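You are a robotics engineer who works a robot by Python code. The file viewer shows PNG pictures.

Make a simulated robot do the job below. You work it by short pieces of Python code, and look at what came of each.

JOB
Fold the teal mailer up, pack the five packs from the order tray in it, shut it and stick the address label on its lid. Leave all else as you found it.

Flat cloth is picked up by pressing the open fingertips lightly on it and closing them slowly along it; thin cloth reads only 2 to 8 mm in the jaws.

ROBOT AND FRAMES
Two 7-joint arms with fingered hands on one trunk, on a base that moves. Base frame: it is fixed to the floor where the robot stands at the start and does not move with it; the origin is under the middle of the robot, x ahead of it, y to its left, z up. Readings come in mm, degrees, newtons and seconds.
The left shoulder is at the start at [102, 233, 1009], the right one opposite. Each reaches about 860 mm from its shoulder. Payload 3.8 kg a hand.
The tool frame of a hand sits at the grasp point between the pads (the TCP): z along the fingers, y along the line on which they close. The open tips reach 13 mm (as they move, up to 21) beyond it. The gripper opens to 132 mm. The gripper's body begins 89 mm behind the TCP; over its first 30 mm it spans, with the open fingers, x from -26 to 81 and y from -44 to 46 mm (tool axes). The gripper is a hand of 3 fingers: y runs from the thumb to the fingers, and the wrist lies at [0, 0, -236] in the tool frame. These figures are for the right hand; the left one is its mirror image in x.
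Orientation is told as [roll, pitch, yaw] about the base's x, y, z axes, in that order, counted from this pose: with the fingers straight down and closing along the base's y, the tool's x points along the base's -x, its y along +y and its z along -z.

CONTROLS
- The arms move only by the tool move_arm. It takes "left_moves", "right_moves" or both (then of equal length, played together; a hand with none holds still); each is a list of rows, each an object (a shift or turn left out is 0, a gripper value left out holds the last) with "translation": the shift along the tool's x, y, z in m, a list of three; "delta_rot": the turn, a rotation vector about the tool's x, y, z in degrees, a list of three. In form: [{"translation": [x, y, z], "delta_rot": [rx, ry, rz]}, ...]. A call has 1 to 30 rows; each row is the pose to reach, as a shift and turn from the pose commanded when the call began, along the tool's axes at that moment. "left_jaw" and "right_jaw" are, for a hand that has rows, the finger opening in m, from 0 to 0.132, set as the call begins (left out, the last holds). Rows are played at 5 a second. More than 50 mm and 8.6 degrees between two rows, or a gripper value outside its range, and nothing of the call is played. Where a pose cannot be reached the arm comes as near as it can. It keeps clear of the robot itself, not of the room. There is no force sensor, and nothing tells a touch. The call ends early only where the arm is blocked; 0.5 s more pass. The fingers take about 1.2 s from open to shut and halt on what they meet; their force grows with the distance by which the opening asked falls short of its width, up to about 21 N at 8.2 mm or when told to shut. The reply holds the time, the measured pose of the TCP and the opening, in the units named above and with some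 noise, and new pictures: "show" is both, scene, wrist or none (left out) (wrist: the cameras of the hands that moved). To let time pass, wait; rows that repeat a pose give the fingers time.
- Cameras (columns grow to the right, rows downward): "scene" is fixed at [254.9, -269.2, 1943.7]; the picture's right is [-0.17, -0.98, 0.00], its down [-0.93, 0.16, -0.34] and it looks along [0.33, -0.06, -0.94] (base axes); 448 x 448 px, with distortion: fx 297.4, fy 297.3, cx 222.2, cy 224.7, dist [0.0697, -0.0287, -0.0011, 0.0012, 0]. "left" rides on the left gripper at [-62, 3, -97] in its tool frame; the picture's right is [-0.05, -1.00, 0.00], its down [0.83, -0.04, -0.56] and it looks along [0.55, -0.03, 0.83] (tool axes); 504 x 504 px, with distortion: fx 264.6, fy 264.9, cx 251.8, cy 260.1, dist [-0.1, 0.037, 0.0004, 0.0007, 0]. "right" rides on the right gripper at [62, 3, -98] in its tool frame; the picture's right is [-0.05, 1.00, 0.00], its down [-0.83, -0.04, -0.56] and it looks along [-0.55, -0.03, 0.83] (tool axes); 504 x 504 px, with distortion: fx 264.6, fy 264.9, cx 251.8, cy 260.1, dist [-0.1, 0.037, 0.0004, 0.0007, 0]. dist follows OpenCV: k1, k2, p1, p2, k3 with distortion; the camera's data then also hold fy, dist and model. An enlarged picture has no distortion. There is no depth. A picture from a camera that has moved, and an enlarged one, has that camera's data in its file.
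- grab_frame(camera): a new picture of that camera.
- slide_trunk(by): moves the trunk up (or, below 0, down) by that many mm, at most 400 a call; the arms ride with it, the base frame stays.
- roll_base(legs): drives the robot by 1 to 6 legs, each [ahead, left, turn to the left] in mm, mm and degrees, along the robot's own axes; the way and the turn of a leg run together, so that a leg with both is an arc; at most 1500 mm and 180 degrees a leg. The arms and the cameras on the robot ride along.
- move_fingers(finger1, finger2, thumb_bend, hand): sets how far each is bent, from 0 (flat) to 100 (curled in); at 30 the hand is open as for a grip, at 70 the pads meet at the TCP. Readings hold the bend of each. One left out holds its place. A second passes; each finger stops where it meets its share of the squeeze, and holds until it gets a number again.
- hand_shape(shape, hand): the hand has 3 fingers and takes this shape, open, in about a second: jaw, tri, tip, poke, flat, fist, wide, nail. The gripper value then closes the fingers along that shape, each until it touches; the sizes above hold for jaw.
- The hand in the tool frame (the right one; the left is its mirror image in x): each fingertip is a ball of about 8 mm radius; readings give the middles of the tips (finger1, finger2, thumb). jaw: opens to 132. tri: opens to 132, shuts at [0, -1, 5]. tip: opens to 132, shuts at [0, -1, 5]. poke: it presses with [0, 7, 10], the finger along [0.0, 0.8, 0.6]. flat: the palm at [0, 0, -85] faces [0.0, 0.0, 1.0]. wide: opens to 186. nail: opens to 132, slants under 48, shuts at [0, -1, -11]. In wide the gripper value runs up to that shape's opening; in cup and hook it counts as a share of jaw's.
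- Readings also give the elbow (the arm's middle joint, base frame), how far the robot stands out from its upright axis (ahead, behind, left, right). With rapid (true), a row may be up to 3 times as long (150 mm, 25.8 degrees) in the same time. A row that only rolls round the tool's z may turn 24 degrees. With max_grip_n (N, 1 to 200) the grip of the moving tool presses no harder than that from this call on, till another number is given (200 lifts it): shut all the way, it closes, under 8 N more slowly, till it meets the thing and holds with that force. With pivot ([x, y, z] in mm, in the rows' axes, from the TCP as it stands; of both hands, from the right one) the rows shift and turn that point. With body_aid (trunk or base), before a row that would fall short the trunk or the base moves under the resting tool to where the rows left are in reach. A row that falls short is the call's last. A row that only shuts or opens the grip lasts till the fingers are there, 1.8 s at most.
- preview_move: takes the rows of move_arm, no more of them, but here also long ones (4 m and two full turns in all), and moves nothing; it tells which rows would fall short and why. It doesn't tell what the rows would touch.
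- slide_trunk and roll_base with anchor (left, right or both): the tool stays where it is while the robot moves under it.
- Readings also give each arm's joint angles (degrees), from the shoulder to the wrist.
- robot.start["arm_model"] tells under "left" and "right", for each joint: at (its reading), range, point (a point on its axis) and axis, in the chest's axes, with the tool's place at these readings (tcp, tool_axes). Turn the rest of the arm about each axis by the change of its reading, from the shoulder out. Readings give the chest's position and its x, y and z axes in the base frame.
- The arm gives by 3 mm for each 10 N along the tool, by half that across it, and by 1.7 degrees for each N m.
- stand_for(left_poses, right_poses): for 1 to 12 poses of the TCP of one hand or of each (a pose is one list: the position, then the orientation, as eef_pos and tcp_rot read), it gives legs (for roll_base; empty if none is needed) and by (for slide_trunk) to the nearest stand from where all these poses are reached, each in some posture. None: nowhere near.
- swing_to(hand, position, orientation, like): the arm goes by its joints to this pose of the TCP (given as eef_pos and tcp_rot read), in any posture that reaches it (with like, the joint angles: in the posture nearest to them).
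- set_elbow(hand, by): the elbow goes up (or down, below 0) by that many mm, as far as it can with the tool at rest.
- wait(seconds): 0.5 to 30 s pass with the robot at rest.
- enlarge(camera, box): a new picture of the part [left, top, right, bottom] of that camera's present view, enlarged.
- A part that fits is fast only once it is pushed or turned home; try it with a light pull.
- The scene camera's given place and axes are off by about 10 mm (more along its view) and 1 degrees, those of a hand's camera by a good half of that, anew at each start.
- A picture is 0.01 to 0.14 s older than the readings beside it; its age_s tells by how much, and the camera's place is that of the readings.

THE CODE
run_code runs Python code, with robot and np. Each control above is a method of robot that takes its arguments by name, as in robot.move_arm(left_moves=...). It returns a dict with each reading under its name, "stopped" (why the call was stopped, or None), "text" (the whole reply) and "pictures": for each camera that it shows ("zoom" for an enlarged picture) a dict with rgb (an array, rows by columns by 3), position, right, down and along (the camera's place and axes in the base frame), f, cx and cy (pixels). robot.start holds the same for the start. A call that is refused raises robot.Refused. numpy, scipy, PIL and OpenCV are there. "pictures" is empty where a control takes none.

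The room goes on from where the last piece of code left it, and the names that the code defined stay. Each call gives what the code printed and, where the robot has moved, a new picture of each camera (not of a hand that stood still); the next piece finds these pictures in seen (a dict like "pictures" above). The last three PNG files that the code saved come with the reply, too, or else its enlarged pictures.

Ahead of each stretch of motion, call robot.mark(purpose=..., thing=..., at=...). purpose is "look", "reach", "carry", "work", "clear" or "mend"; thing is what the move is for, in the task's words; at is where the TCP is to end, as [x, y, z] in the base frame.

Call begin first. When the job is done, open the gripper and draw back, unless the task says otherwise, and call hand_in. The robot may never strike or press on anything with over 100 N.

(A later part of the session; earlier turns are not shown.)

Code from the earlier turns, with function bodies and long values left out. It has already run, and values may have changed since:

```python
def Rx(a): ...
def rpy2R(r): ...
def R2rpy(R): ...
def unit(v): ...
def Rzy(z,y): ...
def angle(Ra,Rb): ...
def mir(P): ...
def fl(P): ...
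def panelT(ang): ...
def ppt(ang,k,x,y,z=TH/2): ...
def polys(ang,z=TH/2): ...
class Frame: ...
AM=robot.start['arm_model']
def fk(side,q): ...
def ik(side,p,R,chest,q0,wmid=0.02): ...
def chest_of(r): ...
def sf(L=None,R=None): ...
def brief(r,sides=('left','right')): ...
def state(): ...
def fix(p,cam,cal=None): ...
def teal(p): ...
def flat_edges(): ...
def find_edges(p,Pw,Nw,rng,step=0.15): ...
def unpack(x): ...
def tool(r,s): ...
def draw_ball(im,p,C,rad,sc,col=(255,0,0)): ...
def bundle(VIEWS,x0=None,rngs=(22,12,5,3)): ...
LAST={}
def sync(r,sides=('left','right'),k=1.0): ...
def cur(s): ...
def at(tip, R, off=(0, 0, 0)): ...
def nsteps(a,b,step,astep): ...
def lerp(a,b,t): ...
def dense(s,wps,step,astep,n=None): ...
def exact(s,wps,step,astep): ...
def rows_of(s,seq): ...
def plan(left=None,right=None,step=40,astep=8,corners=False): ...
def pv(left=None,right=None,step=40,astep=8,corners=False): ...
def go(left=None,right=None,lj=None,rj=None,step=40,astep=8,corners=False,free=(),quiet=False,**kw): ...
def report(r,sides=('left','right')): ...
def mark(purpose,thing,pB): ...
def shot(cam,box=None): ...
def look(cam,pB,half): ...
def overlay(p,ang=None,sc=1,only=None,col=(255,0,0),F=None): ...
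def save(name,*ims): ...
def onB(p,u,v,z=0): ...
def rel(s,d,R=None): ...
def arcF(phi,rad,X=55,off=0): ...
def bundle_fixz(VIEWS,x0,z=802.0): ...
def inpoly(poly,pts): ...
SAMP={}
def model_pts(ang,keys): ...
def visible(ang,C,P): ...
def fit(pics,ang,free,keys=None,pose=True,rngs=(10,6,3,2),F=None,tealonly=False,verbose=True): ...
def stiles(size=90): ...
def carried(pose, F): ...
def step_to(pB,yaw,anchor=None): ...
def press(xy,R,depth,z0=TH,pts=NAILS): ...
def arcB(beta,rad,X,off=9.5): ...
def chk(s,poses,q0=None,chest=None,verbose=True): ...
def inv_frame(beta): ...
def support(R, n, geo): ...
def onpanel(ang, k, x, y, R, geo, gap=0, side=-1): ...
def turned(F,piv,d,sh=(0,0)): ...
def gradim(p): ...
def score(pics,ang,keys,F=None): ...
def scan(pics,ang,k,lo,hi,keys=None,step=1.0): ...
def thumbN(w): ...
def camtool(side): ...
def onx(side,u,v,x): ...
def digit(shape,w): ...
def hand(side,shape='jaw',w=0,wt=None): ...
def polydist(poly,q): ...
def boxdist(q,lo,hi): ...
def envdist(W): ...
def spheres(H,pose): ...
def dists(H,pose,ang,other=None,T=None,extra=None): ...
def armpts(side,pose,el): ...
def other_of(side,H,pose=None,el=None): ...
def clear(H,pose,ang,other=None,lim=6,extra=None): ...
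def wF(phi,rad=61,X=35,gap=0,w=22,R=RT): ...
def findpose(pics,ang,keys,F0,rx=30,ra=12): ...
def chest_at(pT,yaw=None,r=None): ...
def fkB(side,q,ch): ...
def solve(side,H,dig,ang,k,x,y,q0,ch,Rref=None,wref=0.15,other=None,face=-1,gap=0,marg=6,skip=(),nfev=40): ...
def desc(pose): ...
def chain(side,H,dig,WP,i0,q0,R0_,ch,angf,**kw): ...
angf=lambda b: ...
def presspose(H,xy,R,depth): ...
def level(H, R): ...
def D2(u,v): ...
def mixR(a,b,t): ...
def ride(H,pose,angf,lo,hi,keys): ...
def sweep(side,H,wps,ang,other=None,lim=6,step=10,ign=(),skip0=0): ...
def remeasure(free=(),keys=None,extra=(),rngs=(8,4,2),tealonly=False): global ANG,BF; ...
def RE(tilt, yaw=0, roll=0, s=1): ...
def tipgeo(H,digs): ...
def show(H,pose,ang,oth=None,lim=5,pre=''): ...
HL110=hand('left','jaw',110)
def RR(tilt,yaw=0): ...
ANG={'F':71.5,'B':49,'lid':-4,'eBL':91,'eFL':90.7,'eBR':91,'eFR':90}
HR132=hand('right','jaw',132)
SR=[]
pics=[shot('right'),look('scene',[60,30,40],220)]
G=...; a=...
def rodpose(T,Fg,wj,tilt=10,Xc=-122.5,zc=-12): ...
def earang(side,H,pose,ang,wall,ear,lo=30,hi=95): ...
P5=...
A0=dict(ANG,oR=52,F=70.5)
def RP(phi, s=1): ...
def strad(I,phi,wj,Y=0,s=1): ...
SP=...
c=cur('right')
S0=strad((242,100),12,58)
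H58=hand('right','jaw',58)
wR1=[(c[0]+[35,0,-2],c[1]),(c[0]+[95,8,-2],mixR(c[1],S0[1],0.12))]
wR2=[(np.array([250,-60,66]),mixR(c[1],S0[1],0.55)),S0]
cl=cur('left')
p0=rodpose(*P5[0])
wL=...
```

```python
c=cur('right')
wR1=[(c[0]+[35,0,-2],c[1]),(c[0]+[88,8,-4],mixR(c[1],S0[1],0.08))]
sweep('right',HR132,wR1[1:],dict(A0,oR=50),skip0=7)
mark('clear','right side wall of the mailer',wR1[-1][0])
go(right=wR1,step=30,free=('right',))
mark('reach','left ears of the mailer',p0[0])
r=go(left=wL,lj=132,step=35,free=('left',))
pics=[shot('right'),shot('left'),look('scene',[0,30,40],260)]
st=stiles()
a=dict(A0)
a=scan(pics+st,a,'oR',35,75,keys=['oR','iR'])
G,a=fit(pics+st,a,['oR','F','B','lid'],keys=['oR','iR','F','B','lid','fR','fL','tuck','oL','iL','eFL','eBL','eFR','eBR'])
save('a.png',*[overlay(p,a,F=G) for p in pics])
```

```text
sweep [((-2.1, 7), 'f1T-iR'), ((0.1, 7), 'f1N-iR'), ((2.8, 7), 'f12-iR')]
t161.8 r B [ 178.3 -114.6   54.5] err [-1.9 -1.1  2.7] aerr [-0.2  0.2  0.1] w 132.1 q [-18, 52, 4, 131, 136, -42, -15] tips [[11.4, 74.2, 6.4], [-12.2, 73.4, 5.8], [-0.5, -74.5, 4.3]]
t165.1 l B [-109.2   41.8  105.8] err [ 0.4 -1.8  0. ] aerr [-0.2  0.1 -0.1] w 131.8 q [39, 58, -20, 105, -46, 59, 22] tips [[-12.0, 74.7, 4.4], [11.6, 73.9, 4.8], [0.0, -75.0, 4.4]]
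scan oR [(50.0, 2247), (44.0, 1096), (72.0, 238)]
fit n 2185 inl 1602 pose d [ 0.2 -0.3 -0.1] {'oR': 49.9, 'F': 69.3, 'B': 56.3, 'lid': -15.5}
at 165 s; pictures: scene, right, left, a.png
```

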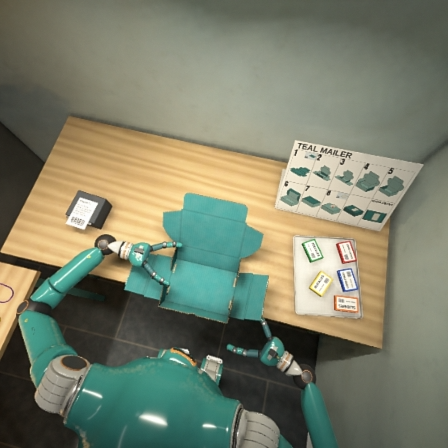

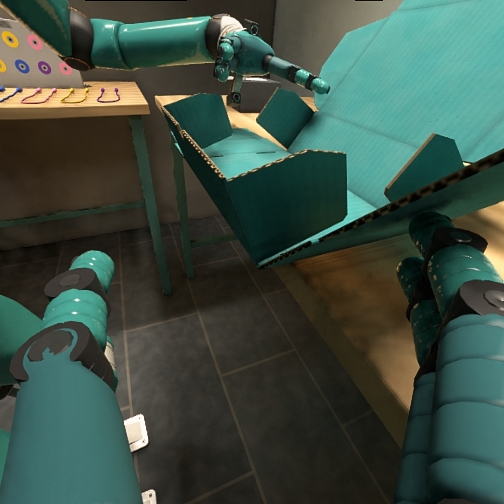

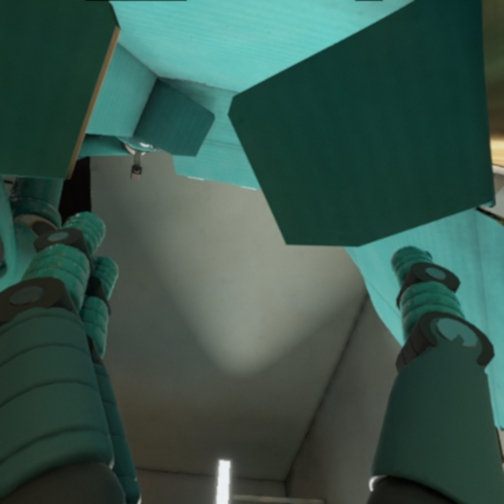

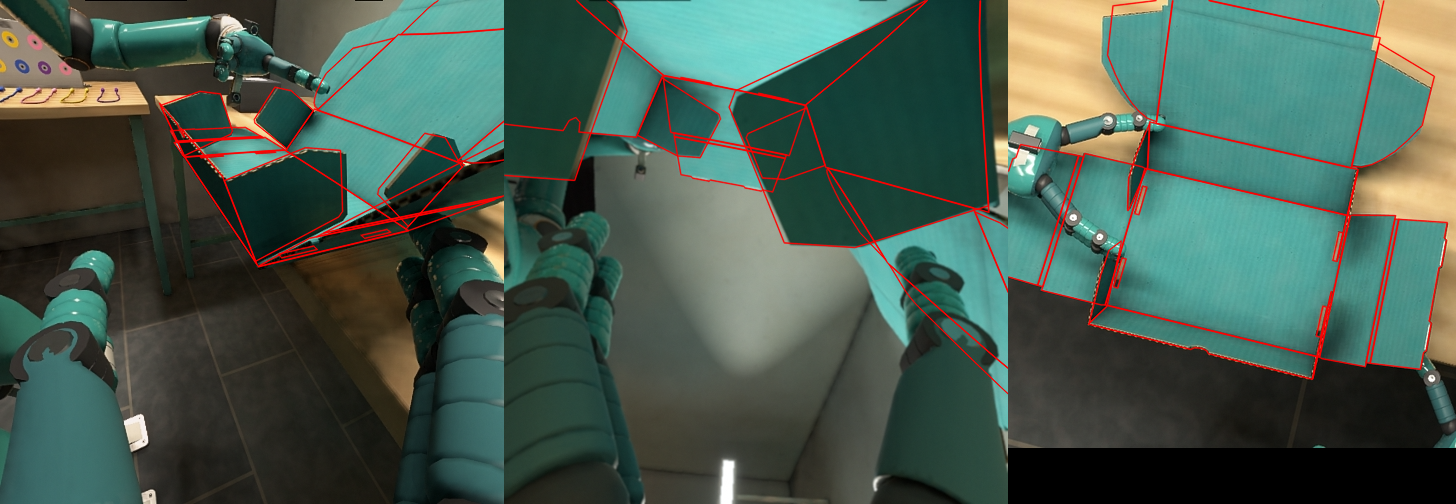

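```python
a=scan(pics+st,a,'lid',-25,10,keys=['lid','fR','fL','tuck'])
a=scan(pics+st,a,'eBR',60,120,keys=['eBR'])
a=scan(pics+st,a,'eFR',60,120,keys=['eFR'])
G,a=fit(pics+st,a,['oR','F','B','lid','eBR','eFR','eBL','eFL','tuck'],keys=['oR','iR','F','B','lid','fR','fL','tuck','oL','iL','eFL','eBL','eFR','eBR'],rngs=(4,2))
save('a.png',*[overlay(p,a,F=G) for p in pics])
A0=dict(a)
for T,Fg,wj in P5:
    p=rodpose(T,Fg,wj); H=hand('left','jaw',wj); b=earang('left',H,p,A0,'B','eBL',A0['B']); f=earang('left',H,p,A0,'F','eFL',A0['F'])
    print(desc(p),'B',b,'F',f,clear(H,p,dict(A0,B=b,F=min(f,92)),None,8))
```

```text
scan lid [(-3.0, 3451), (-15.0, 806), (-19.0, 616)]
scan eBR [(92.0, 1113), (90.0, 1056), (96.0, 878)]
scan eFR [(91.0, 1327), (87.0, 1317), (97.0, 788)]
fit n 2473 inl 1931 pose d [-0.3 -0.2 -0. ] {'oR': 49.7, 'F': 69.2, 'B': 56.4, 'lid': -3.3, 'eBR': 91.2, 'eFR': 90.0, 'eBL': 91.4, 'eFL': 91.7, 'tuck': 0.9}
p[-110   44  106] z[ 98  -2 -17] y[  0 -99  14] B 56.446708405135396 F 69.19256432679181 []
p[-110   37   96] z[ 98  -3 -17] y[  0 -98  19] B 56.446708405135396 F 69.19256432679181 [(3.0, 'th2-eBL')]
p[-110   17   95] z[ 98  -3 -17] y[  0 -99  16] B 67.1967084051354 F 69.19256432679181 [(0.0, 'th2-eBL'), (2.8, 'f12-eFL'), (7.7, 'f1T-eFL'), (7.9, 'th1-eBL')]
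p[-110    1   90] z[ 98  -2 -17] y[   0 -100    9] B 76.4467084051354 F 74.44256432679181 [(0.0, 'f12-eFL'), (0.0, 'th2-eBL'), (7.3, 'f1T-eFL')]
p[-110    0   87] z[ 98  -2 -17] y[  0 -99  10] B 85.1967084051354 F 86.69256432679181 [(0.0, 'f12-eFL'), (0.0, 'th2-eBL'), (7.0, 'f1T-eFL'), (7.1, 'th1-eBL')]
p[-110    3   83] z[ 98  -2 -17] y[   0 -100    9] B 90.4467084051354 F 95 [(-2.6, 'f12-eFL'), (0.0, 'th2-eBL'), (5.5, 'th1-eBL'), (5.9, 'f1T-eFL'), (6.0, 'f11-eFL')]
at 165 s; pictures: a.png
```

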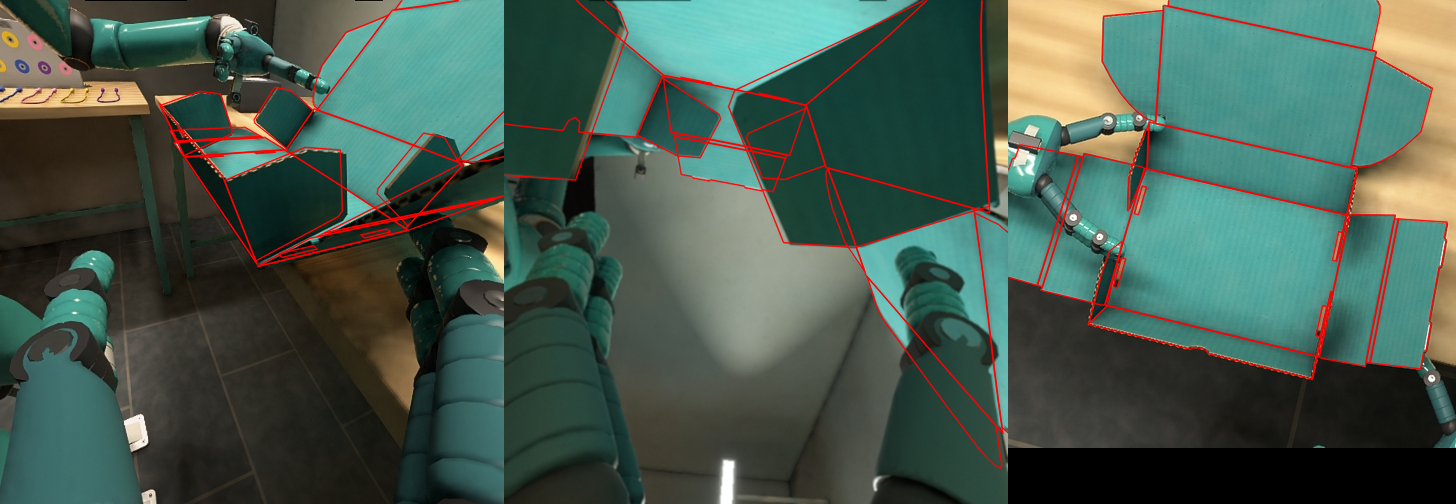

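```python
ANG=dict(A0); ANG['tuck']=0
def rodB(b,d,dz=0,h=None):
    h=72.6-3.3*d/52.5+9.4; c,s=np.cos(np.radians(b)),np.sin(np.radians(b)); return (81.7+h*c-d*s,0.8+h*s+d*c+dz)
def rodF(f,d,dz=0):
    y,z=rodB(f,d,dz); return (-y,z)
PA=[((90,97),(-50,101),132),(rodB(56.4,46,-0.7),(-53,98),132),(rodB(61,45.5,-1),(-59,94.5),132),(rodB(66,45,-1),(-67,91),132)]
PB=[(rodB(78,44,-0.5),rodF(81,46,-0.5),80),(rodB(88.5,43.5,-1),rodF(92,44,-2),42)]
for T,Fg,wj in PA+PB:
    p=rodpose(T,Fg,wj); H=hand('left','jaw',wj); b=earang('left',H,p,A0,'B','eBL',A0['B']); f=earang('left',H,p,A0,'F','eFL',A0['F'])
    print(np.round(T),np.round(Fg),p[0].round(1),'B %.1f F %.1f'%(b,f),clear(H,p,dict(A0,B=b,F=min(f,92)),None,6))
S0=strad((225,96),25,58); c=cur('right')
wR2=[(lerp(c,S0,0.5)[0]+[17,0,0],mixR(c[1],S0[1],0.5)),(S0[0]+[6,-8,-2],mixR(c[1],S0[1],0.92)),S0]
sweep('right',H58,wR2,ANG); sweep('right',hand('right','jaw',95),wR2[:1],ANG)
_=pv(left=[rodpose(*a) for a in PA],right=wR2)
```

```text
[90 97] [-50 101] [-109.6   20.4  102.8] B 56.4 F 69.2 [(5.6, 'th2-eBL')]
[87. 91.] [-53  98] [-109.6   17.6   98.5] B 57.4 F 69.2 [(0.0, 'th2-eBL'), (4.8, 'f12-eFL')]
[80. 91.] [-59.  94.] [-109.6   11.1   96.6] B 62.4 F 69.2 [(0.2, 'th2-eBL'), (1.3, 'f12-eFL')]
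[73. 90.] [-67  91] [-109.6    3.2   94.5] B 67.7 F 69.2 [(0.2, 'f12-eFL'), (0.2, 'th2-eBL')]
[55. 87.] [-49.  86.] [-109.6    3.6   90.1] B 79.2 F 82.7 [(0.0, 'th2-eBL'), (0.1, 'f12-eFL')]
[40. 80.] [-35.  76.] [-109.6    3.1   82.1] B 91.9 F 95.0 [(-2.8, 'f12-eFL'), (0.1, 'th2-eBL'), (5.0, 'th1-eBL'), (5.5, 'f11-eFL'), (5.7, 'f1T-eFL')]
sweep [((-5.1, 0), 'f1T-iR'), ((-2.0, 9), 'f1N-iR'), ((0.2, 0), 'f12-iR'), ((4.3, 0), 'f1N-rR'), ((4.8, 23), 'f2N-iR'), ((5.0, 23), 'f22-iR'), ((5.1, 23), 'f2T-iR'), ((5.3, 0), 'f1T-rR')]
sweep [((-6.3, 8), 'f1T-iR'), ((-2.0, 6), 'f1N-iR'), ((-1.4, 9), 'f12-iR'), ((4.7, 11), 'f2N-iR')]
12 rows: every row is in reach
left fingertips at the last pose, as now bent (base frame): [[406.0, -95.0, 891.0], [406.0, -100.0, 914.0], [542.0, -156.0, 890.0]]
right fingertips at the last pose, as now bent (base frame): [[335.0, -408.0, 930.0], [356.0, -419.0, 931.0], [320.0, -473.0, 796.0]]
at 165 s; pictures: scene
```

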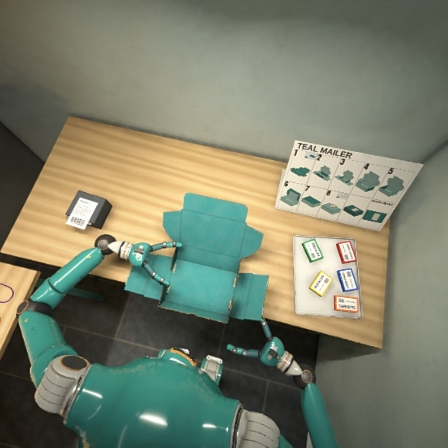

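```python
wR2=[(c[0]+[30,8,-3],mixR(c[1],S0[1],0.1)),(lerp(c,S0,0.5)[0]+[30,0,-2],mixR(c[1],S0[1],0.5)),(S0[0]+[9,-8,-2],mixR(c[1],S0[1],0.92)),S0]
sweep('right',H58,wR2,ANG,skip0=3); sweep('right',hand('right','jaw',95),wR2[:2],ANG,skip0=2)
wl=[rodpose(*a) for a in PA]
mark('work','front and back walls of the mailer, by their left ears',wl[-1][0])
r=go(left=wl,right=wR2,rj=58,step=30,free=('right',))
pics=[shot('right'),shot('left'),look('scene',[0,30,40],260)]; st=stiles()
KALL=['oR','iR','F','B','lid','fR','fL','tuck','oL','iL','eFL','eBL','eFR','eBR']
G,a=fit(pics+st,dict(ANG,B=66),['oR','F','B','lid'],keys=KALL,rngs=(8,4,2))
save('a.png',*[overlay(p,a,F=G) for p in pics])
```

```text
sweep [((4.8, 25), 'f1N-iR'), ((4.8, 25), 'f2N-iR'), ((5.0, 25), 'f12-iR'), ((5.0, 25), 'f22-iR'), ((5.1, 25), 'f1T-iR'), ((5.1, 25), 'f2T-iR')]
sweep [((1.6, 13), 'f1N-iR'), ((5.3, 13), 'f1T-iR')]
t167.9 l B [-109.9    3.3   95.2] err [-0.3  0.1  0.7] aerr [ 0.3 -0.1  0.1] w 131.9 q [31, 60, -17, 112, -48, 55, 18] tips [[-12.0, 74.7, 4.4], [11.6, 73.9, 4.8], [0.0, -75.0, 4.4]]
t167.9 r B [246.    0.7  62.8] err [ 0.7  0.7 -1.5] aerr [ 0.  -0.2  0.1] w 57.9 q [22, 57, 6, 103, 120, -83, -74] tips [[12.4, 36.8, 5.5], [-11.4, 36.3, 4.8], [0.2, -37.8, 4.1]]
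fit n 2256 inl 1773 pose d [-0.1 -1.5  0.4] {'oR': 49.7, 'F': 69.2, 'B': 63.4, 'lid': -3.6}
at 168 s; pictures: scene, right, left, a.png
```

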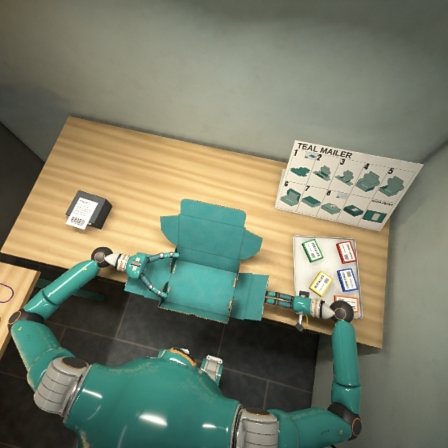

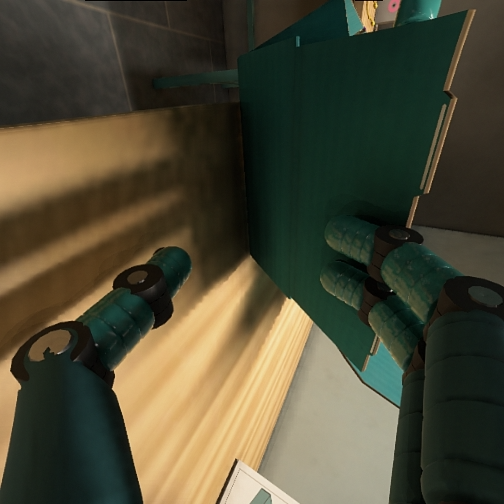

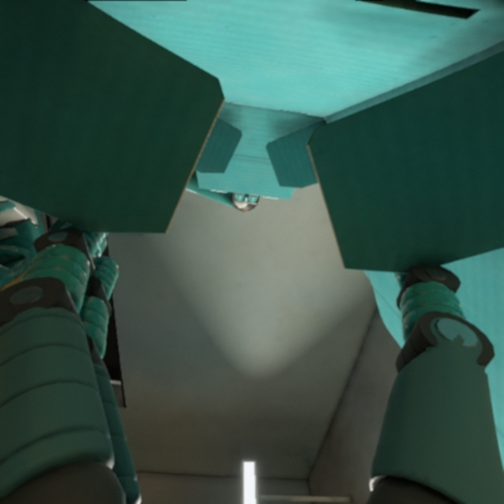

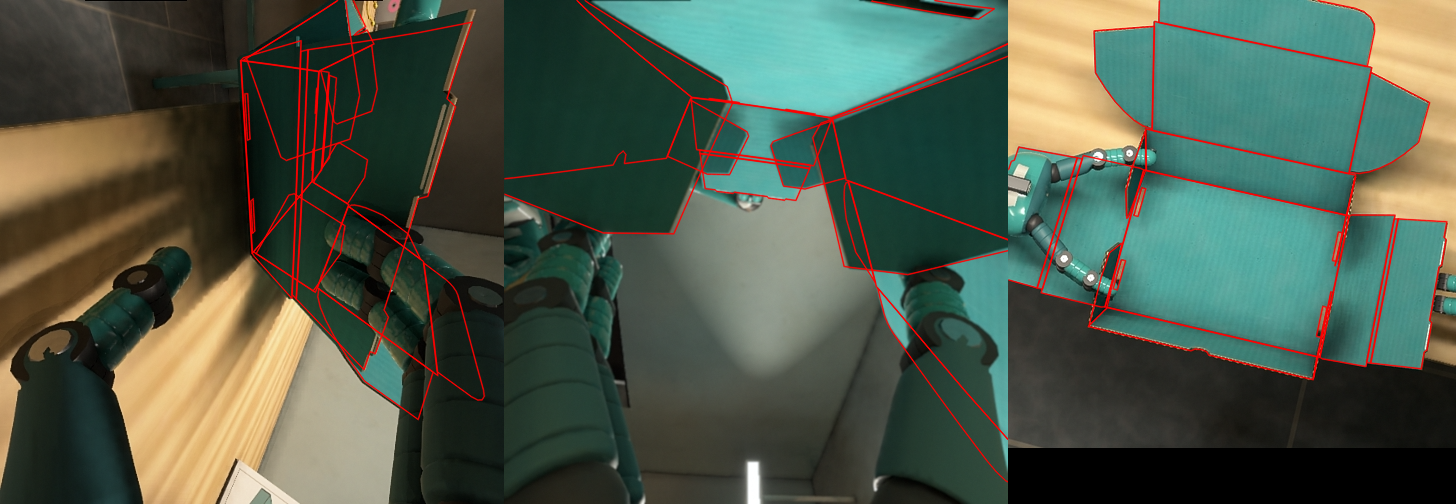

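```python
BF=G; ANG=dict(a)
def meas(s): 
    p,R=tool(LAST['r'],s); return BF.b(p),BF.R.T@R
print(clear(hand('left','jaw',132),meas('left'),ANG,None,8))
off=clear(hand('left','jaw',132),meas('left'),ANG,None,8)[0][0]
off=min(max(off,0),2)
PB=[(rodB(68,46,-1-off),rodF(71,47,-0.5-off),122),(rodB(78,44,-0.5-off),rodF(81,46,-0.5-off),80),(rodB(88,43.5,-1-off),rodF(92,44,-2-off),42)]
wl=[rodpose(*x) for x in PB]
for p in [cur('left')]+wl: print(desc(p),p[0].round(1))
r=go(left=wl,lj=42,step=2.8)
pics=[shot('right'),shot('left'),look('scene',[0,30,40],260)]; st=stiles()
G,a=fit(pics+st,dict(ANG,B=86,F=88,lid=-1),['oR','F','B','lid'],keys=KALL,rngs=(10,6,4,2))
save('a.png',*[overlay(p,a,F=G) for p in pics])
```

```text
[(-1.0, 'th2-eBL'), (-0.1, 'f12-eFL'), (6.6, 'f1T-eFL'), (7.1, 'th1-eBL')]
p[-110    5   95] z[ 98  -2 -17] y[  -1 -100    9] [-109.5    5.4   94.5]
p[-110    3   94] z[ 98  -2 -17] y[   0 -100    9] [-109.6    3.2   94.2]
p[-110    4   90] z[ 98  -2 -17] y[  0 -99  10] [-109.6    3.6   90.1]
p[-110    3   82] z[ 98  -2 -17] y[  0 -99  10] [-109.6    3.4   82.3]
t169.5 l B [-109.3    2.7   83. ] err [ 0.3 -0.7  0.7] aerr [ 0.2 -0.1  0.1] w 50.1 q [30, 59, -18, 112, -48, 55, 17] tips [[-11.4, 30.3, 5.0], [12.5, 31.4, 5.8], [0.4, -36.2, 3.9]]
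fit n 2422 inl 1801 pose d [0.6 0.2 0. ] {'oR': 49.8, 'F': 86.5, 'B': 86.8, 'lid': -3.0}
at 170 s; pictures: scene, left, a.png
```

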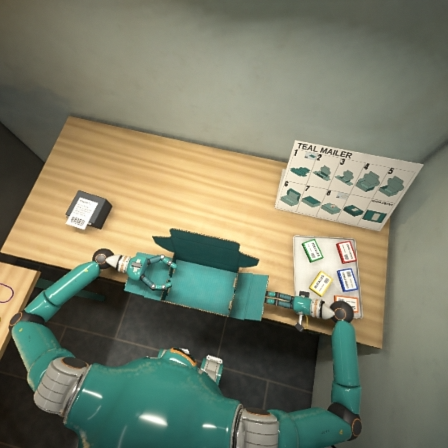

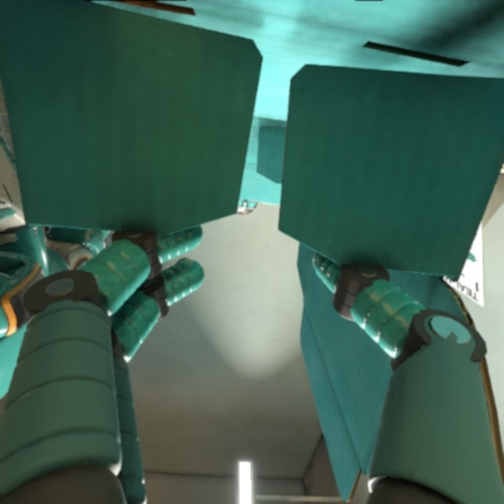

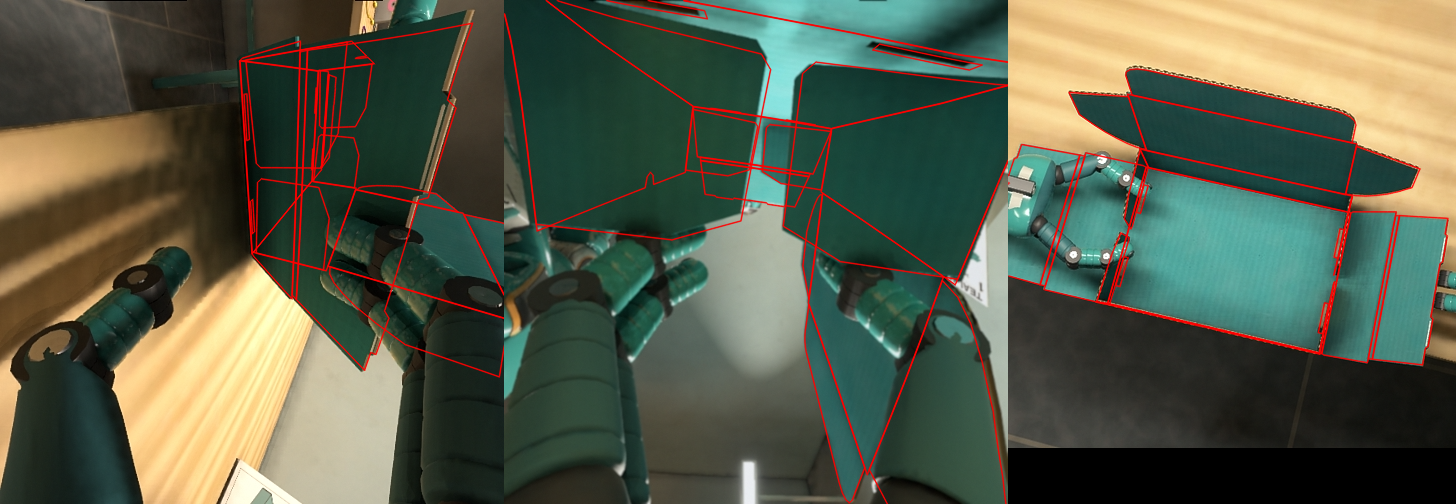

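```python
a=scan(pics+st,a,'F',80,96,keys=['F','eFL','eFR'],step=0.5)
G,a=fit(pics+st,dict(a,F=90),['F','B','lid','eFL','eBL'],keys=KALL,rngs=(4,2))
G2,a2=fit([pics[1]],dict(a),['F','B','eFL','eBL'],keys=['eFL','eBL'],rngs=(4,2),pose=False,F=G)
print(G.b(BF.w([0,0,0])),clear(hand('left','jaw',50),meas('left'),a2,None,8))
z=shot('left',[130,0,400,270])
save('a.png',overlay(pics[1],a2,F=G),z['rgb'],look('scene',[-110,0,60],110)['rgb'])
```

```text
scan F [(89.5, 3536), (85.0, 2739), (94.5, 1149)]
fit n 2378 inl 1899 pose d [ 0.2  0.  -0. ] {'F': 88.7, 'B': 86.7, 'lid': -3.0, 'eFL': 92.5, 'eBL': 91.7}
fit n 70 inl 52 pose d [0. 0. 0.] {'F': 89.8, 'B': 87.2, 'eFL': 92.8, 'eBL': 92.7}
[-0.2 -0.   0. ] [(-3.7, 'f12-eFL'), (-1.3, 'th2-eBL'), (4.8, 'th1-eBL'), (4.9, 'f1T-eFL'), (5.8, 'f11-eFL'), (7.9, 'thT-eBL')]
at 170 s; pictures: a.png
```

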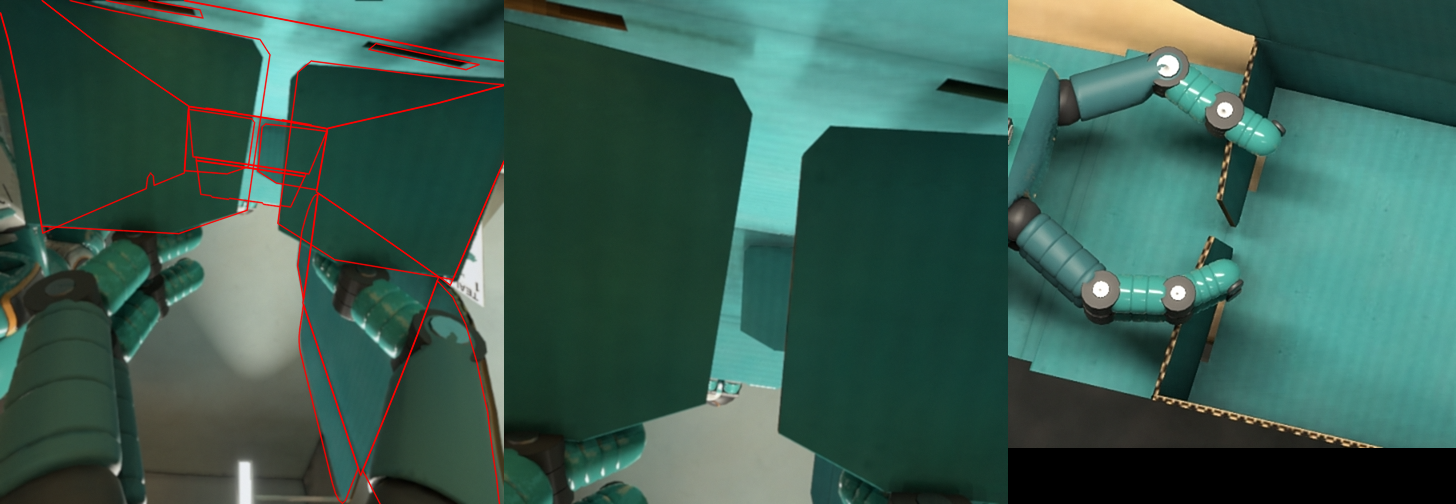

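```python
from scipy.optimize import brentq
BF=G; ANG=dict(a,F=89.5,B=87)
def rollang(beta,o=90,s=1,base=None):
    k='R' if s==1 else 'L'; return dict(base or ANG,**{'o'+k:o,'r'+k:beta/2,'i'+k:beta/2})
def fpose(beta,d,phi,wj,o=90,s=1,Y=0,RPf=None,dig=('f1','f2')):
    side='right' if s==1 else 'left'; k='R' if s==1 else 'L'; H=hand(side,'jaw',wj); R=(RPf or RP)(phi,s)
    Rp,t=panelT(rollang(beta,o,s))['i'+k]; n=Rp[:,2]; c=Rp@np.array([s*(207.5+d),Y,0])+t
    m=np.isin(H[2],[x+y for x in dig for y in 'TN']); tc=H[0][np.isin(H[2],[x+'T' for x in dig])].mean(0)
    sup=np.max((H[0][m]-tc)@R.T@n+H[1][m]); return at(c-n*sup,R,tc)
def thgap(p,wj,o=90,s=1,dig='th'):
    side='right' if s==1 else 'left'; k='R' if s==1 else 'L'; H=hand(side,'jaw',wj); Rp,t=panelT(rollang(0,o,s))['o'+k]
    m=np.array([n.startswith(dig) and n[-1] in 'TN2' for n in H[2]]); return np.min(-(spheres(H,p)[m]-t)@Rp[:,2]-H[1][m])
def tipsXZ(p,wj): return [(p[0]+p[1]@np.array([0,sg*(wj/2+8.3),4.7]))[[0,2]].round().astype(int).tolist() for sg in(1,-1)]
ROLL=[]
for o,d,phi in((58,54,23),(68,54,20),(79,54,17),(90,54,14)):
    ROLL.append((fpose(0,d,phi,58,o),rollang(0,o)))
for beta,d,g in((15,54,4),(30,53,2.5),(45,51,1.5),(60,50,1),(75,51,0.5),(90,53,0.5),(105,57,0.5),(118,60,0.5)):
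    phi=brentq(lambda f:thgap(fpose(beta,d,f,58),58)-g,-10,92); ROLL.append((fpose(beta,d,phi,58),rollang(beta)))
for p,A in ROLL: print(A['oR'],A['rR']*2,'phi %.0f'%np.degrees(np.arcsin(-p[1][2,2])),p[0].round(),tipsXZ(p,58),clear(H58,p,A,None,3))
_=pv(right=[p for p,A in ROLL],step=20,astep=6)
```

```text
58 0.0 phi 23 [226.   0.  78.] [[207, 111], [236, 42]] [(-0.0, 'f1N-iR'), (-0.0, 'f2N-iR'), (1.4, 'f1T-iR'), (1.4, 'f2T-iR')]
68 0.0 phi 20 [205.   0.  89.] [[187, 123], [213, 53]] [(0.0, 'f1N-iR'), (0.0, 'f2N-iR'), (2.4, 'f1T-iR'), (2.4, 'f2T-iR')]
79 0.0 phi 17 [179.   0.  98.] [[164, 132], [185, 61]] [(0.0, 'f1N-iR'), (0.0, 'f2N-iR'), (2.9, 'f1T-iR'), (2.9, 'f2T-iR')]
90 0.0 phi 14 [151.   0. 102.] [[138, 137], [156, 64]] [(0.0, 'f1N-iR'), (0.0, 'f2N-iR'), (2.9, 'f1T-iR'), (2.9, 'f2T-iR')]
90 15.0 phi 14 [136.   0. 103.] [[122, 138], [140, 65]] [(-0.0, 'f1N-iR'), (-0.0, 'f2N-iR'), (2.2, 'f1T-iR'), (2.2, 'f2T-iR')]
90 30.0 phi 24 [127.   0. 102.] [[107, 134], [137, 66]] [(0.0, 'f1N-iR'), (0.0, 'f2N-iR'), (1.9, 'f1T-iR'), (1.9, 'f2T-iR'), (2.5, 'thN-oR'), (2.5, 'thT-oR')]
90 45.0 phi 34 [119.   0.  98.] [[95, 126], [136, 64]] [(0.0, 'f1N-iR'), (0.0, 'f2N-iR'), (1.4, 'f1T-iR'), (1.4, 'f2T-iR'), (1.5, 'thT-oR'), (2.8, 'thN-oR')]
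90 60.0 phi 44 [113.   0.  92.] [[84, 116], [136, 62]] [(-0.0, 'f1N-iR'), (-0.0, 'f2N-iR'), (0.9, 'f1T-iR'), (0.9, 'f2T-iR'), (1.0, 'thT-oR')]
90 75.0 phi 54 [108.   0.  86.] [[75, 104], [135, 60]] [(-0.0, 'f1N-iR'), (-0.0, 'f2N-iR'), (0.3, 'f1T-iR'), (0.3, 'f2T-iR'), (0.5, 'thT-oR')]
90 90.0 phi 64 [104.   0.  78.] [[68, 90], [135, 57]] [(-0.0, 'f1T-iR'), (-0.0, 'f2T-iR'), (0.3, 'f1N-iR'), (0.3, 'f2N-iR'), (0.5, 'thT-oR')]
90 105.0 phi 74 [100.   0.  69.] [[63, 75], [135, 54]] [(-0.0, 'f1T-iR'), (-0.0, 'f2T-iR'), (0.5, 'thT-oR'), (0.9, 'f1N-iR'), (0.9, 'f2N-iR')]
90 118.0 phi 75 [100.   0.  55.] [[63, 60], [135, 41]] [(-0.0, 'f1T-iR'), (-0.0, 'f2T-iR'), (0.5, 'thT-oR'), (2.7, 'f1N-iR'), (2.7, 'f2N-iR')]
17 rows: every row is in reach
right fingertips at the last pose, as now bent (base frame): [[392.0, -275.0, 862.0], [414.0, -284.0, 862.0], [374.0, -346.0, 843.0]]
at 170 s; pictures: scene
```

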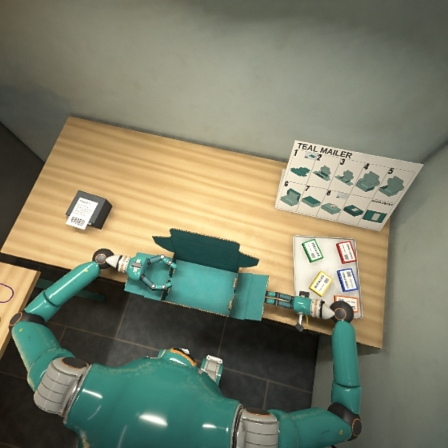

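```python
cl=cur('left'); pl=(cl[0]+[0,0,-2.3],cl[1])
mark('work','right side wall of the mailer: roll the inner panel in',ROLL[6][0][0])
seqR=exact('right',[p for p,A in ROLL[:7]],22,6)
n=len(seqR); seqL=[lerp(cl,pl,min(1,(i+1)/3)) for i in range(n)]
r=go(left=seqL,right=seqR,lj=52,step=50,astep=8.5,corners=True)
pics=[shot('right'),shot('left'),look('scene',[0,30,40],220)]; st=stiles()
KR=['oR','rR','iR','F','B','lid','fR','fL','tuck','oL','iL','eFL','eBL','eFR','eBR']
KR=[k for k in KR if k in SAMP]
G,a=fit(pics+st,rollang(45),['oR','iR','F','B','lid'],keys=KR,rngs=(10,6,4,2))
save('a.png',*[overlay(p,a,F=G) for p in pics])
```

```text
t172.6 l B [-109.     1.3   87.7] err [ 0.8 -2.   7.7] aerr [ 0.6 -0.  -0.3] w 51.7 q [30, 59, -18, 112, -48, 55, 17] tips [[-11.5, 34.0, 5.6], [12.0, 33.8, 4.6], [-0.5, -36.4, 4.1]]
t172.6 r B [122.3  -0.3  99.8] err [ 2.9 -0.3  2.2] aerr [ 0.1  0.4 -0.1] w 58.4 q [37, 58, -9, 121, 105, -71, -46] tips [[12.4, 36.8, 5.5], [-11.4, 36.3, 4.8], [0.2, -37.8, 4.1]]
fit n 1953 inl 1531 pose d [ 1.1  0.1 -0.1] {'oR': 93.0, 'iR': 15.9, 'F': 81.5, 'B': 79.0, 'lid': 8.6}
at 173 s; pictures: scene, right, left, a.png
```

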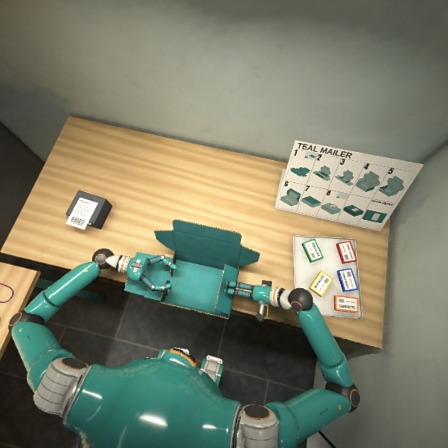

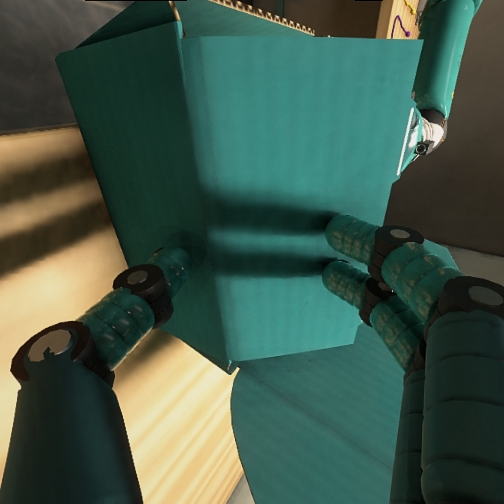

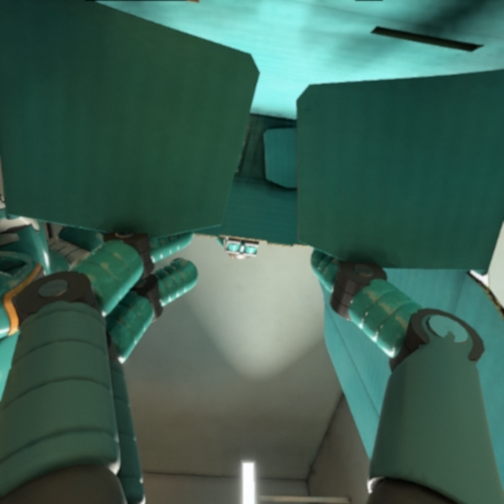

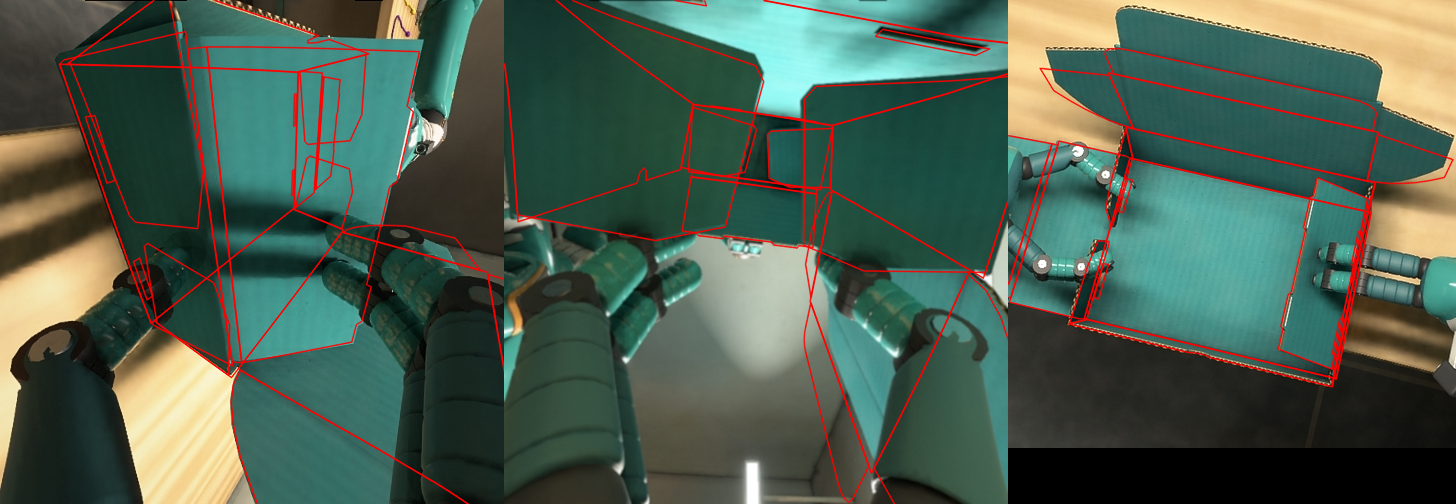

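```python
print(r['text'])
r2=robot.grab_frame(camera='left'); print(r2['text'][:1500])
```

```text
t: 172.6
left_eef_pos: [472.4, -121.2, 889.7]
left_tcp_rot: [27.6, 78.8, 93.5]
left_grip_width: 51.7
left_shape: jaw
left_bend: [54.0, 54.0, 54.0]
left_fingertips: [[-11.5, 34.0, 5.6], [12.0, 33.8, 4.6], [-0.5, -36.4, 4.1]]
left_joint angles: [30.3, 59.0, -17.8, 112.3, -48.0, 55.1, 16.9]
left_elbow: [403.3, 341.8, 924.2]
right_eef_pos: [379.1, -332.9, 901.8]
right_tcp_rot: [56.6, -0.1, -23.5]
right_grip_width: 58.4
right_shape: jaw
right_bend: [53.0, 52.0, 52.0]
right_fingertips: [[12.4, 36.8, 5.5], [-11.4, 36.3, 4.8], [0.2, -37.8, 4.1]]
right_joint angles: [37.3, 58.2, -8.8, 121.2, 105.2, -70.7, -46.5]
right_elbow: [27.5, -578.9, 933.4]
left joints allow a turn about the tool's z of: [200.0, -240.0]
right joints allow a turn about the tool's z of: [260.0, -130.0]
trunk travel left (down, up): [-409.0, 73.0]
robot x, y, heading: [64.5, -55.9, -24.1]
stands out: [470.0, 280.0, 579.0, 574.0]
chest position: [90.7, -71.0, 1110.2]
chest axes: [[0.8437, -0.3763, -0.3829], [0.4075, 0.9132, 0.0004], [0.3495, -0.1564, 0.9238]]
taken
at 173 s; pictures: none, as the robot has not moved
```

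```python
r=robot.wait(seconds=0.5); LAST['r']=r; report(r); print(r['chest position'])
pics=[shot('right'),shot('left'),look('scene',[0,30,40],220)]; st=stiles()
a=scan(pics+st,a,'lid',-15,15,keys=['lid','fR','fL','tuck'])
G,a=fit(pics+st,a,['oR','iR','F','B','lid'],keys=KR,rngs=(4,2))
print(robot.preview_move(left_moves=[{'translation':[0,0,0]}])['text'])
print(BF.b(np.array(robot.preview_move(left_moves=[{'translation':[0,0,0]}]).get('x',[0,0,0]))) if 0 else '')
save('a.png',shot('right',[100,0,260,160])['rgb'],shot('right',[160,290,320,450])['rgb'],shot('left',[190,90,350,250])['rgb'],look('scene',[110,0,60],110)['rgb'])
```

```text
t173.1 l B [-108.9    1.4   87.6] err [ 0.9 -2.   7.6] aerr [ 0.7 -0.  -0.1] w 51.7 q [30, 59, -18, 112, -48, 55, 17] tips [[-11.6, 34.1, 5.3], [12.0, 33.8, 4.6], [-0.1, -35.2, 3.4]]
t173.1 r B [122.4  -0.4  99.7] err [ 2.9 -0.4  2.1] aerr [ 0.1  0.4 -0. ] w 58.3 q [37, 58, -9, 121, 105, -71, -47] tips [[12.4, 36.8, 5.5], [-11.4, 36.3, 4.8], [0.2, -37.8, 4.1]]
[90.8, -71.1, 1110.2]
scan lid [(0.0, 4878), (8.0, 1113), (-9.0, 792)]
fit n 2252 inl 1742 pose d [0.  0.2 0. ] {'oR': 91.7, 'iR': 18.5, 'F': 81.5, 'B': 80.6, 'lid': -2.4}
every row is in reach
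left fingertips at the last pose, as now bent (base frame): [[441.0, -110.0, 873.0], [441.0, -115.0, 897.0], [504.0, -139.0, 878.0]]
at 173 s; pictures: scene, a.png
```

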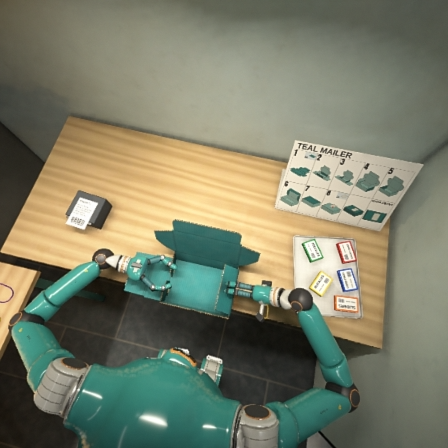

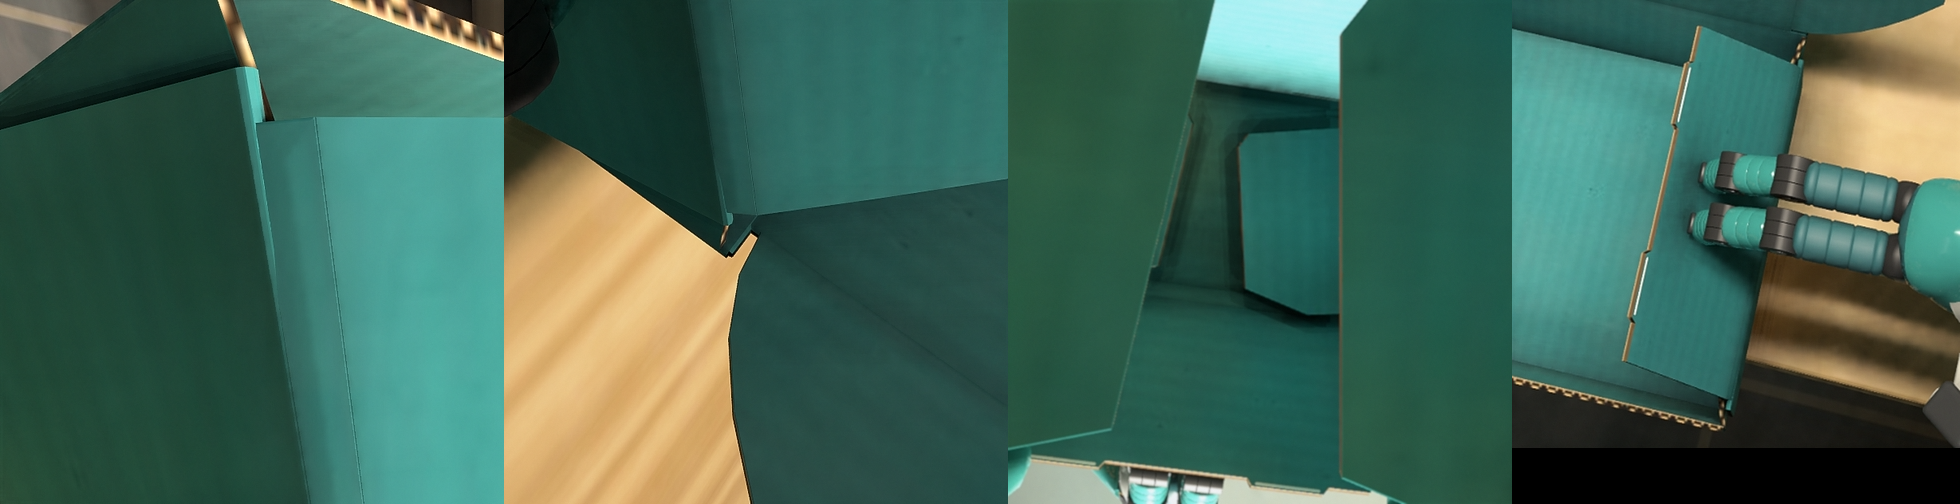

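```python
BF=G; ANG=dict(a)
print(clear(hand('left','jaw',52),meas('left'),ANG,None,6))
r=go(left=[cur('left')],lj=40); report(r,['right']); print(r['chest position'],r['left_joint angles'])
pics=[shot('right'),shot('left'),look('scene',[0,30,40],220)]; st=stiles()
a=scan(pics+st,ANG,'F',75,95,keys=['F','eFL','eFR'],step=0.5)
a=scan(pics+st,a,'B',75,95,keys=['B','eBL','lid','fR','fL','tuck'],step=0.5)
G,a=fit(pics+st,a,['oR','iR','F','B','lid'],keys=KR,rngs=(4,2))
save('a.png',*[overlay(p,a,F=G) for p in pics])
```

```text
[(-5.7, 'f12-eFL'), (-1.4, 'th2-eBL'), (4.7, 'th1-eBL'), (5.0, 'f1T-eFL'), (5.3, 'f11-eFL')]
t173.8 l B [-109.4    1.5   83.3] err [ 0.5 -1.6  3.3] aerr [-0.1 -0.  -0. ] w 35.9 q [30, 59, -18, 112, -48, 55, 17] tips [[-11.9, 25.0, 3.4], [12.0, 22.8, 4.4], [0.2, -22.1, 2.2]]
t173.8 r B [122.2  -0.4  99.5] err [ 2.8 -0.2  1.9] aerr [0.1 0.4 0.1] w 57.6 q [37, 58, -9, 121, 105, -71, -47] tips [[12.6, 36.0, 4.9], [-11.4, 36.3, 4.8], [0.2, -37.8, 4.1]]
[91.1, -70.0, 1110.0] [30.4, 58.9, -18.1, 111.8, -48.0, 55.2, 17.2]
scan F [(92.0, 2758), (86.5, 1886), (88.5, 1237)]
scan B [(83.5, 5027), (89.0, 1414), (77.5, 1033)]
fit n 1992 inl 1380 pose d [0.1 0.1 0. ] {'oR': 90.4, 'iR': 21.8, 'F': 90.8, 'B': 84.1, 'lid': -3.6}
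at 174 s; pictures: scene, left, a.png
```

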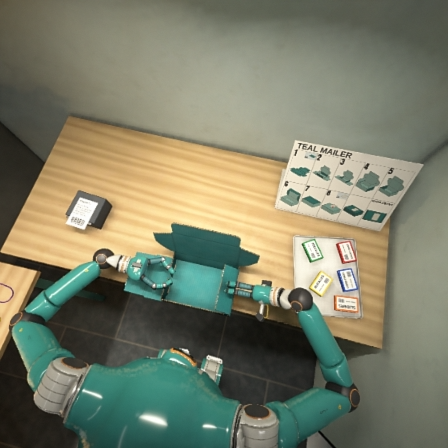

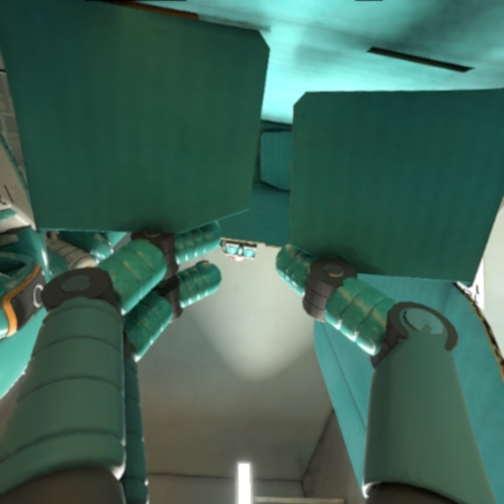

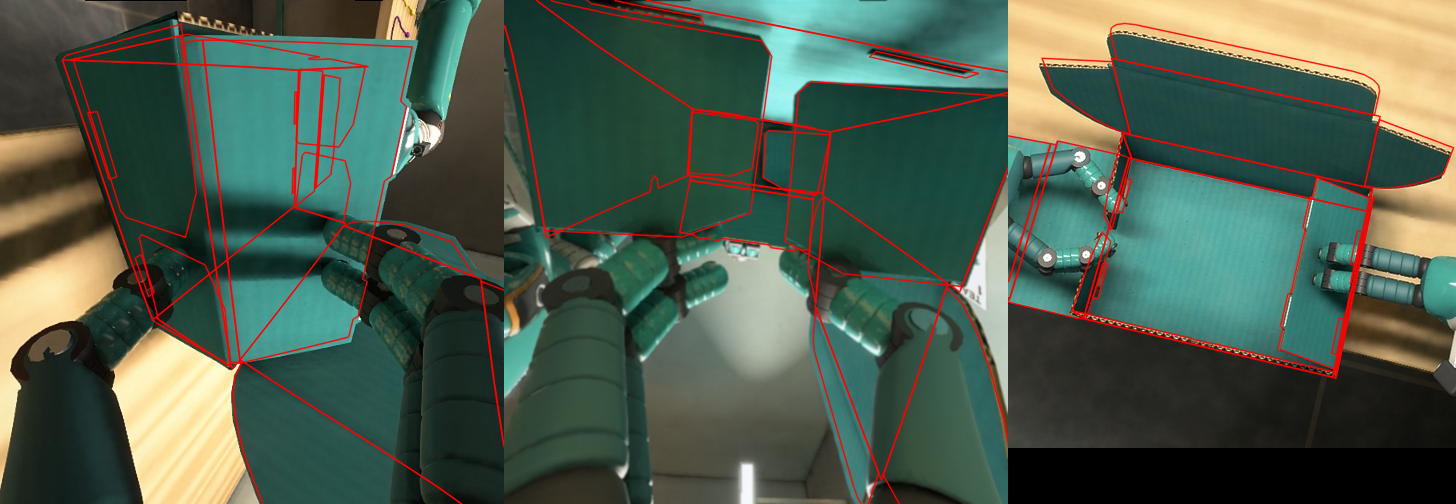

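```python
BF=G; ANG=dict(a)
cl=cur('left'); pl=(cl[0]+[0,-2.5,0.5],Rx(-2)@cl[1])
seqR=exact('right',[p for p,A in ROLL[7:]],22,6)
n=len(seqR); seqL=[lerp(cl,pl,min(1,(i+1)/3)) for i in range(n)]
mark('work','right inner panel of the mailer: roll it in',seqR[-1][0])
r=go(left=seqL,right=seqR,step=50,astep=8.5,corners=True)
def views(c=[0,30,40],h=220):
    global pics,st
    pics=[shot('right'),shot('left'),look('scene',c,h)]; st=stiles()
views()
a=scan(pics+st,rollang(118),'B',75,95,keys=['B','eBL','lid','fR','fL','tuck'],step=0.5)
G,a=fit(pics+st,a,['oR','iR','F','B','lid'],keys=KR,rngs=(8,4,2))
save('a.png',*[overlay(p,a,F=G) for p in pics])
```

```text
t176.7 l B [-110.1   -0.5   82.4] err [-0.1 -1.1  1.9] aerr [ 0.  -0.2 -0.1] w 41.2 q [30, 59, -18, 112, -47, 56, 18] tips [[-11.6, 28.0, 5.0], [11.6, 27.9, 6.0], [-0.5, -30.1, 4.0]]
t176.7 r B [100.8  -0.9  56.8] err [ 0.5 -0.9  2. ] aerr [0.1 0.1 0. ] w 57.6 q [70, 54, -39, 125, 81, -95, -14] tips [[12.1, 36.6, 5.2], [-11.6, 35.6, 4.8], [0.2, -37.8, 4.1]]
scan B [(88.0, 2727), (86.5, 2491), (89.5, 1990)]
fit n 2248 inl 1573 pose d [-4.6  3.9 -2.2] {'oR': 86.7, 'iR': 57.6, 'F': 87.9, 'B': 87.9, 'lid': -2.6}
at 177 s; pictures: scene, right, left, a.png
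```

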